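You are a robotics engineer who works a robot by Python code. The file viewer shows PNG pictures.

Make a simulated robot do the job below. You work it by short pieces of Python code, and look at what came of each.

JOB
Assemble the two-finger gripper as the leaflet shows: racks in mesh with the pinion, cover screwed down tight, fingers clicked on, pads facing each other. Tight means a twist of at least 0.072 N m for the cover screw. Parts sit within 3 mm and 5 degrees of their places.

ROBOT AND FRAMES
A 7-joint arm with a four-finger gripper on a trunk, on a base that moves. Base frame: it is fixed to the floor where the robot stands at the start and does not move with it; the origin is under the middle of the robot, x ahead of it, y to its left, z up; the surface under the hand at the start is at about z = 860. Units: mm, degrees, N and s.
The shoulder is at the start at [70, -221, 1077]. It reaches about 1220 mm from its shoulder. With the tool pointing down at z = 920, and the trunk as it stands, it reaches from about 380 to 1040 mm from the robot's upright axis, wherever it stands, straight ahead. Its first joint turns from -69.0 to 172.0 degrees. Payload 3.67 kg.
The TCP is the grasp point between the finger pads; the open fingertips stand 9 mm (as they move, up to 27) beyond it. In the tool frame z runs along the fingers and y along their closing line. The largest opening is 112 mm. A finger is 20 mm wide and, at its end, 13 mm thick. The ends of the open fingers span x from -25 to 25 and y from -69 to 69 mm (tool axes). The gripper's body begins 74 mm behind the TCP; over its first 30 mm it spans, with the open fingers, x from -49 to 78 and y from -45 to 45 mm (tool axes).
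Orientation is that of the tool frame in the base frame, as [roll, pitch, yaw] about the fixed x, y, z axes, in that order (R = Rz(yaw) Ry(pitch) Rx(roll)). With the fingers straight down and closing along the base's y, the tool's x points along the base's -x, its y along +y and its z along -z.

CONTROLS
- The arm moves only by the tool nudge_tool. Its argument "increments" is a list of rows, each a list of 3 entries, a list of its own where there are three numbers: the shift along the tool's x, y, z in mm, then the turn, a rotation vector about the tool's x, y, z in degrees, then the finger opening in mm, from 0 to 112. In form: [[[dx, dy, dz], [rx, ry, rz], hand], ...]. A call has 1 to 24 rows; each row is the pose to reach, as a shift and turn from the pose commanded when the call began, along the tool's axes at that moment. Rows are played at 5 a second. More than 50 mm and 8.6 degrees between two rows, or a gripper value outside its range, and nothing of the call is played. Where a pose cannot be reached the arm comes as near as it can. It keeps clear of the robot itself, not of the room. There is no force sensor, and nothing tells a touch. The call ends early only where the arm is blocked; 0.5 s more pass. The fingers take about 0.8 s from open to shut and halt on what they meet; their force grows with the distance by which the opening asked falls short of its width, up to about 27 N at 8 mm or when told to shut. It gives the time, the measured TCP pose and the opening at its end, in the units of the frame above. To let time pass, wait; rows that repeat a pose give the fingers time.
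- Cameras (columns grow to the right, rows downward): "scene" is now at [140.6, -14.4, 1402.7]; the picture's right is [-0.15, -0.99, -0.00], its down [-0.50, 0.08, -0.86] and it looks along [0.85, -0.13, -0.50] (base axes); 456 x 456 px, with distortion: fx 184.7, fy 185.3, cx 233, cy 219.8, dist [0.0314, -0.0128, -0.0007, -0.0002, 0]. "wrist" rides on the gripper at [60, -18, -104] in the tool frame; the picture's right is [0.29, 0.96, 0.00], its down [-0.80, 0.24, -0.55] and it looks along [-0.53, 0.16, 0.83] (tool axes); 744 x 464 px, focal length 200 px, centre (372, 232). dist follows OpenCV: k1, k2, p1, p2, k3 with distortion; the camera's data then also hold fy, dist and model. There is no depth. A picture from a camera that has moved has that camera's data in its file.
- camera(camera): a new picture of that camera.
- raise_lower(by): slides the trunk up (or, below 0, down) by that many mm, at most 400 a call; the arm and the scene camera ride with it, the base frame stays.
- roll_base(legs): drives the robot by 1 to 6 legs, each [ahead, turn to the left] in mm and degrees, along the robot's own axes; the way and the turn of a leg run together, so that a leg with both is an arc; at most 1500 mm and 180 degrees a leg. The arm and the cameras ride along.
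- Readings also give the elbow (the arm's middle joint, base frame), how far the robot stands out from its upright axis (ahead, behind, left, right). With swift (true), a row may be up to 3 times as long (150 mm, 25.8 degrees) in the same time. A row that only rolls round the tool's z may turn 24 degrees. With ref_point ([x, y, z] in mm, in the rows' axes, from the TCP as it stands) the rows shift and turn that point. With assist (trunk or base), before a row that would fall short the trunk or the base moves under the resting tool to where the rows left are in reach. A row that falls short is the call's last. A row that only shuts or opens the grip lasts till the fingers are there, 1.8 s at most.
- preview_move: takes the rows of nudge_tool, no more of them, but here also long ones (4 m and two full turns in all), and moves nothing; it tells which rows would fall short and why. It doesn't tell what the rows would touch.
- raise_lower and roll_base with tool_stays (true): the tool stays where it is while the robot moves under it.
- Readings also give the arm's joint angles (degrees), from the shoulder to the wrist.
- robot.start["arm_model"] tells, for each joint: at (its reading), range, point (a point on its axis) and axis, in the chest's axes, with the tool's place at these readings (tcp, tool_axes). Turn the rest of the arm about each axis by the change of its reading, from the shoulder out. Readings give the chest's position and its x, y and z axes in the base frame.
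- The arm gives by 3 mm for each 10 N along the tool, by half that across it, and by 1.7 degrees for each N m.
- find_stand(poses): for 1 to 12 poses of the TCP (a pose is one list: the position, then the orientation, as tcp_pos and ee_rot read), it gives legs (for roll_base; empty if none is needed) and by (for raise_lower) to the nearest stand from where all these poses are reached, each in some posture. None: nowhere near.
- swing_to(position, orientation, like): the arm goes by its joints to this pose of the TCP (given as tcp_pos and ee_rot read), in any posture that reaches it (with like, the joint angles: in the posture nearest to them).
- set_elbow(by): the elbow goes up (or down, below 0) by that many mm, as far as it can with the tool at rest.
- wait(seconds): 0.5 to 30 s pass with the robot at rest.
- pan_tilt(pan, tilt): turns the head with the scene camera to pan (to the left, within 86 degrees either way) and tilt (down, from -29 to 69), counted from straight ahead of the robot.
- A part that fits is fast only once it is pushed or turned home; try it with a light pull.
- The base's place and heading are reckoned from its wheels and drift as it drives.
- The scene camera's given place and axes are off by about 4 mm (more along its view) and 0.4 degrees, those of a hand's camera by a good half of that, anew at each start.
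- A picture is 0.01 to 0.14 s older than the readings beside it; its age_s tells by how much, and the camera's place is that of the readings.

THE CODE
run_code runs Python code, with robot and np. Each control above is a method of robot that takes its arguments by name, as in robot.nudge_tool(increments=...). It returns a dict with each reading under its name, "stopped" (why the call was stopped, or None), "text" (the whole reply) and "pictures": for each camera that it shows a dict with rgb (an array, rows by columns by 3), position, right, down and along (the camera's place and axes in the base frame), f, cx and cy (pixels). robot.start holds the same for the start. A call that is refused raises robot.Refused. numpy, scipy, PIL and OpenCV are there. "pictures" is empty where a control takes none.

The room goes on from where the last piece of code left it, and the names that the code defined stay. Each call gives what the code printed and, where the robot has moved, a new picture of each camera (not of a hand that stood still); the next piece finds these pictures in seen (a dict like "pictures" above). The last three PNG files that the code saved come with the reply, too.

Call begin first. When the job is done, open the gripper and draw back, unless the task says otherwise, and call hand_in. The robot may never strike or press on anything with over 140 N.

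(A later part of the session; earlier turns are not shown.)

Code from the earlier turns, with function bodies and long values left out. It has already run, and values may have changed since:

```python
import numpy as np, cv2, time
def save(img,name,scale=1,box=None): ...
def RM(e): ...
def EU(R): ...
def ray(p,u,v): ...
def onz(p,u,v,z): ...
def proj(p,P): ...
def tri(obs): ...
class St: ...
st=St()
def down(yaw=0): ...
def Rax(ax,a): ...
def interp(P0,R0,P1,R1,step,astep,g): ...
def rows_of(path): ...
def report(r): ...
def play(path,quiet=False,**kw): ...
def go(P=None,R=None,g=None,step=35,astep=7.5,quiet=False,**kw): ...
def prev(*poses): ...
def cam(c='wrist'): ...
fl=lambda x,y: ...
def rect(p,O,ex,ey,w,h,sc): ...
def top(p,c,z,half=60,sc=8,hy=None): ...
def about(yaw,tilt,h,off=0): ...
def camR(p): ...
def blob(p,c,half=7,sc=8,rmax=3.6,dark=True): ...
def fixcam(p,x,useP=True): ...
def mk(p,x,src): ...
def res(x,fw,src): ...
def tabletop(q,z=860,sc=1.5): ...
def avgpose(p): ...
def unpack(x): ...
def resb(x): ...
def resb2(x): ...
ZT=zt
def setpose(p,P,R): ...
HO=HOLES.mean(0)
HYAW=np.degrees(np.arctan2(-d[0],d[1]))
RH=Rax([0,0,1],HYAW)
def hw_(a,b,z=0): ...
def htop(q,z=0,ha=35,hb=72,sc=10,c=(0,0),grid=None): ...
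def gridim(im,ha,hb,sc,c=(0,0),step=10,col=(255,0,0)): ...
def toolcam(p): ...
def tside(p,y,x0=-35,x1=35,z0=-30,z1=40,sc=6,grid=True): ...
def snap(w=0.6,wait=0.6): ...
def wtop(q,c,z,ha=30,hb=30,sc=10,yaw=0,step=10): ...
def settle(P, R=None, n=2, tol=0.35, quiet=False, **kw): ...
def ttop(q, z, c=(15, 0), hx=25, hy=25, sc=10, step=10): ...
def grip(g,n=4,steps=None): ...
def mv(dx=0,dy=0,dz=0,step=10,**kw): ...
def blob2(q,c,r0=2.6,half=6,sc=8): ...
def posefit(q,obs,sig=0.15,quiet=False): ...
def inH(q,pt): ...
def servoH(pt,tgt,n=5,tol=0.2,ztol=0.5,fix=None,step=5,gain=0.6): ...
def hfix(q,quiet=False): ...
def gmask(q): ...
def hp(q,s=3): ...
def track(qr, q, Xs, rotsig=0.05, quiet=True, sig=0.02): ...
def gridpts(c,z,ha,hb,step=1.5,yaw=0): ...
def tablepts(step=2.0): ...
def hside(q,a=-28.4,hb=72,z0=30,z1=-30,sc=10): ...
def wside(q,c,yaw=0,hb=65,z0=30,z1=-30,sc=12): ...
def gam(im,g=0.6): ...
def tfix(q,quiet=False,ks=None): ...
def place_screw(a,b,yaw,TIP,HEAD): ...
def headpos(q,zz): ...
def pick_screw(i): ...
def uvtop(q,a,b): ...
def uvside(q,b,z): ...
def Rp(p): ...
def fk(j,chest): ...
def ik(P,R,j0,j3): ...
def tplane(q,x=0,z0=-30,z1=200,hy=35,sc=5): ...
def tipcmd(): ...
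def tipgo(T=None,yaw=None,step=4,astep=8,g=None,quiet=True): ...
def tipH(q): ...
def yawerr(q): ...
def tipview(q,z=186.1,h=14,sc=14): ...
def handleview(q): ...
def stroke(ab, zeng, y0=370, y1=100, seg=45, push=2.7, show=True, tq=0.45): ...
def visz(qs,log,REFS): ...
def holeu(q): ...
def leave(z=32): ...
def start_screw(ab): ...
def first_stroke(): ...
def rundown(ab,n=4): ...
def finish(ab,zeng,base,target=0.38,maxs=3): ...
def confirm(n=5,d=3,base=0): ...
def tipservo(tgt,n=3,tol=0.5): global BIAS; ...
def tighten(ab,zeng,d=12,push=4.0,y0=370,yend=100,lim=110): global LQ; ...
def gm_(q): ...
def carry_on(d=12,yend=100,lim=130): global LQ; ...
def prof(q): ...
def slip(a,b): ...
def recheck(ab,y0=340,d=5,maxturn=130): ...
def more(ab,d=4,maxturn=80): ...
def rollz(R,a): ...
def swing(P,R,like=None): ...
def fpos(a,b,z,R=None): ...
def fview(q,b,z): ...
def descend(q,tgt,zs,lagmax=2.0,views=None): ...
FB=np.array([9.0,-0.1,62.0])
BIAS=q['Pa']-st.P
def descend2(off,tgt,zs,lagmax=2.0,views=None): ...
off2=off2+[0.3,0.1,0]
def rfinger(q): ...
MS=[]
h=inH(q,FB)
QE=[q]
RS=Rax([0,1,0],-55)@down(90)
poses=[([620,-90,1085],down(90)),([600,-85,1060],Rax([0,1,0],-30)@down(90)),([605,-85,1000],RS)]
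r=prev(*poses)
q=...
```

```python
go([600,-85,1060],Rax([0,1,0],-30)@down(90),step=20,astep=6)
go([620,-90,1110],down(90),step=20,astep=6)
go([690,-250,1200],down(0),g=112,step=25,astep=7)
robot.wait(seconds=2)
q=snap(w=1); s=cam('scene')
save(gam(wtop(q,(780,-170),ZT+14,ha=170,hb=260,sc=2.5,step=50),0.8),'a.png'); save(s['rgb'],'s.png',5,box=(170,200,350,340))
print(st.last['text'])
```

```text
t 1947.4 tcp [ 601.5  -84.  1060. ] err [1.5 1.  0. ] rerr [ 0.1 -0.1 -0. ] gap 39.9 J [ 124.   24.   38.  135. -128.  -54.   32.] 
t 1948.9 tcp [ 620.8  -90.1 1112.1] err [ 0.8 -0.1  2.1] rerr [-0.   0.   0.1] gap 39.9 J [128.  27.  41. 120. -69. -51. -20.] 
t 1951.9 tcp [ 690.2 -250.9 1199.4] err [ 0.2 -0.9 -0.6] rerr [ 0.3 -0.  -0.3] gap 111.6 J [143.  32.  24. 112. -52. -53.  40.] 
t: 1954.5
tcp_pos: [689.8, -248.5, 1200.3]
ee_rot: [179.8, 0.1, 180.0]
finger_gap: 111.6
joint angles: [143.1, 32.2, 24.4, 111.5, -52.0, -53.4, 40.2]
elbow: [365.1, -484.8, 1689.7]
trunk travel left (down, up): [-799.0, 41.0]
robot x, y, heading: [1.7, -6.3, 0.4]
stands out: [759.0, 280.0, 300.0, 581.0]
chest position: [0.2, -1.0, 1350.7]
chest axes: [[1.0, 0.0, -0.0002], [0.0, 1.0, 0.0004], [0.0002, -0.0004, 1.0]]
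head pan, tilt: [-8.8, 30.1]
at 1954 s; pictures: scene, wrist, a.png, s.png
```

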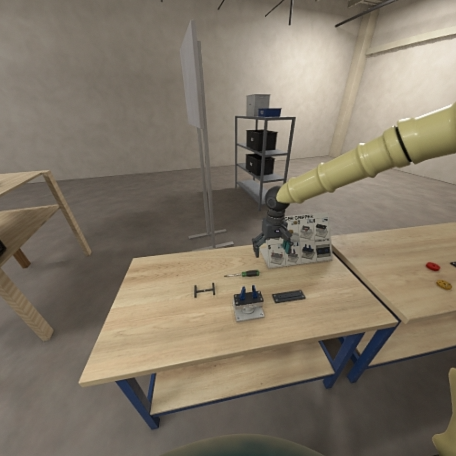

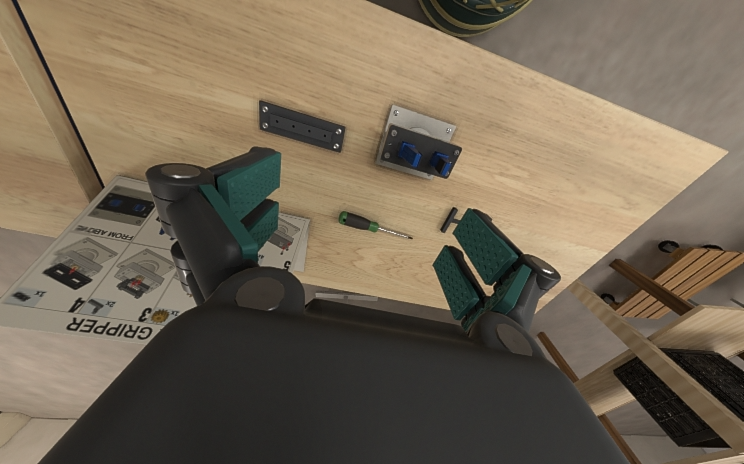

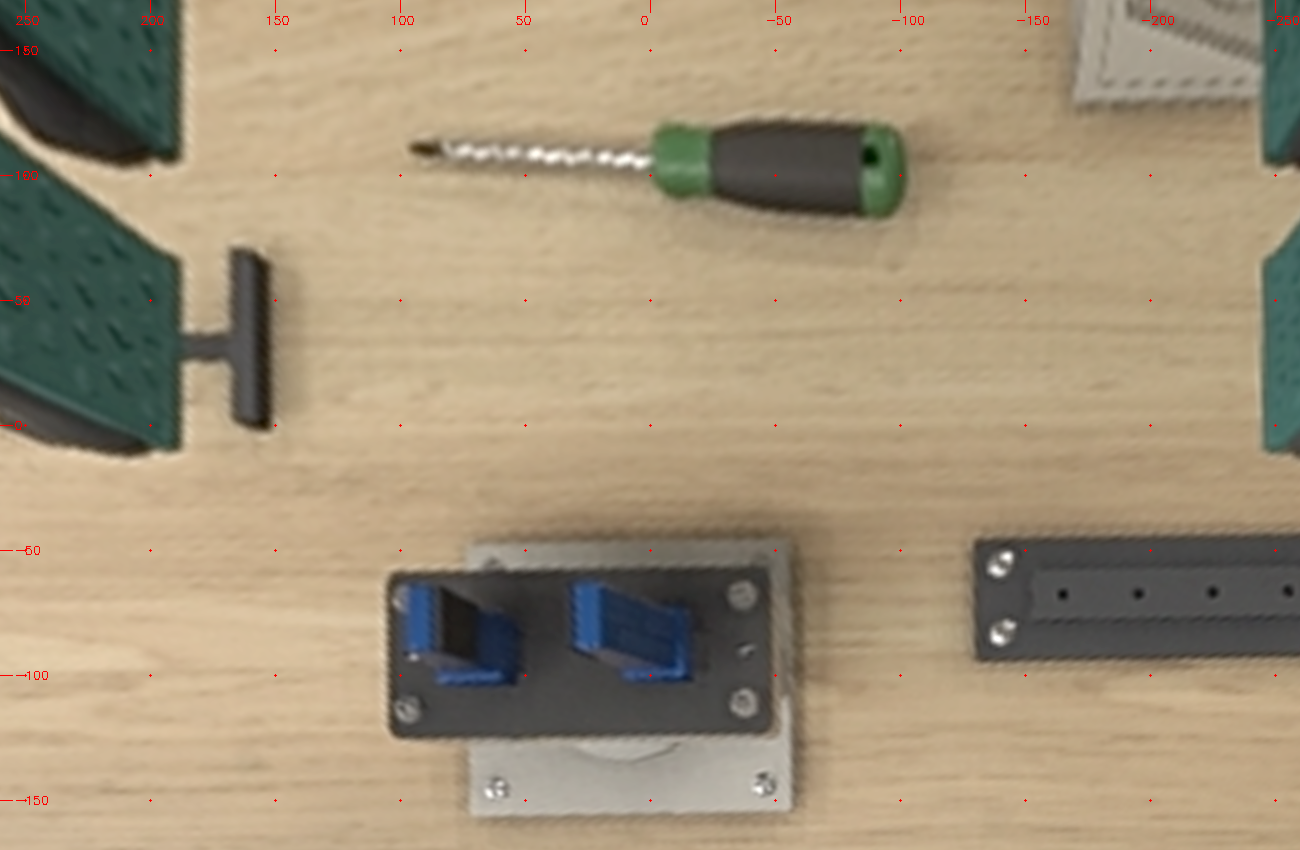

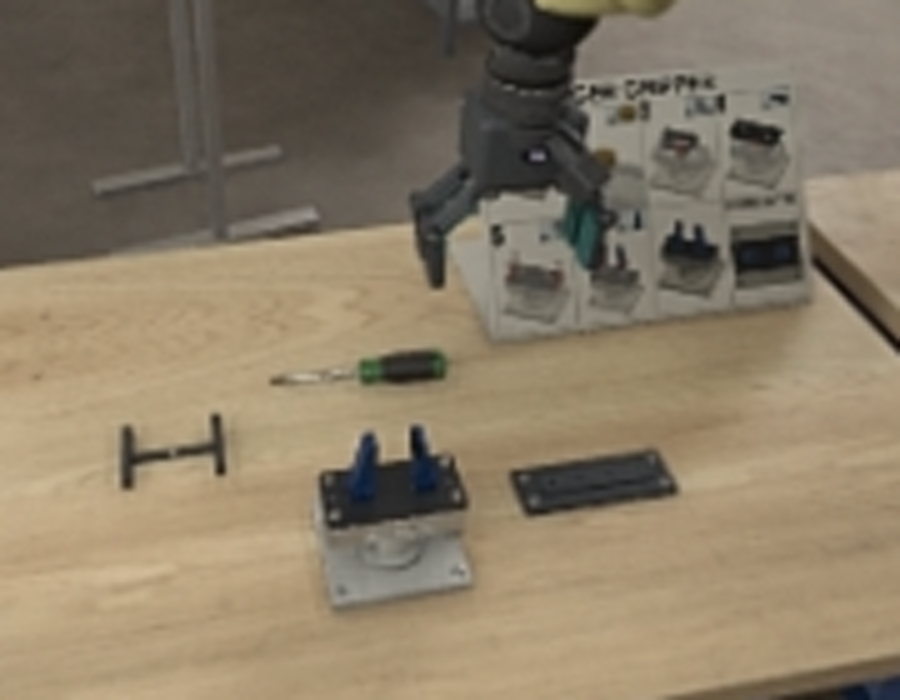

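Request:
hand_in()

```text
Handed in.
```

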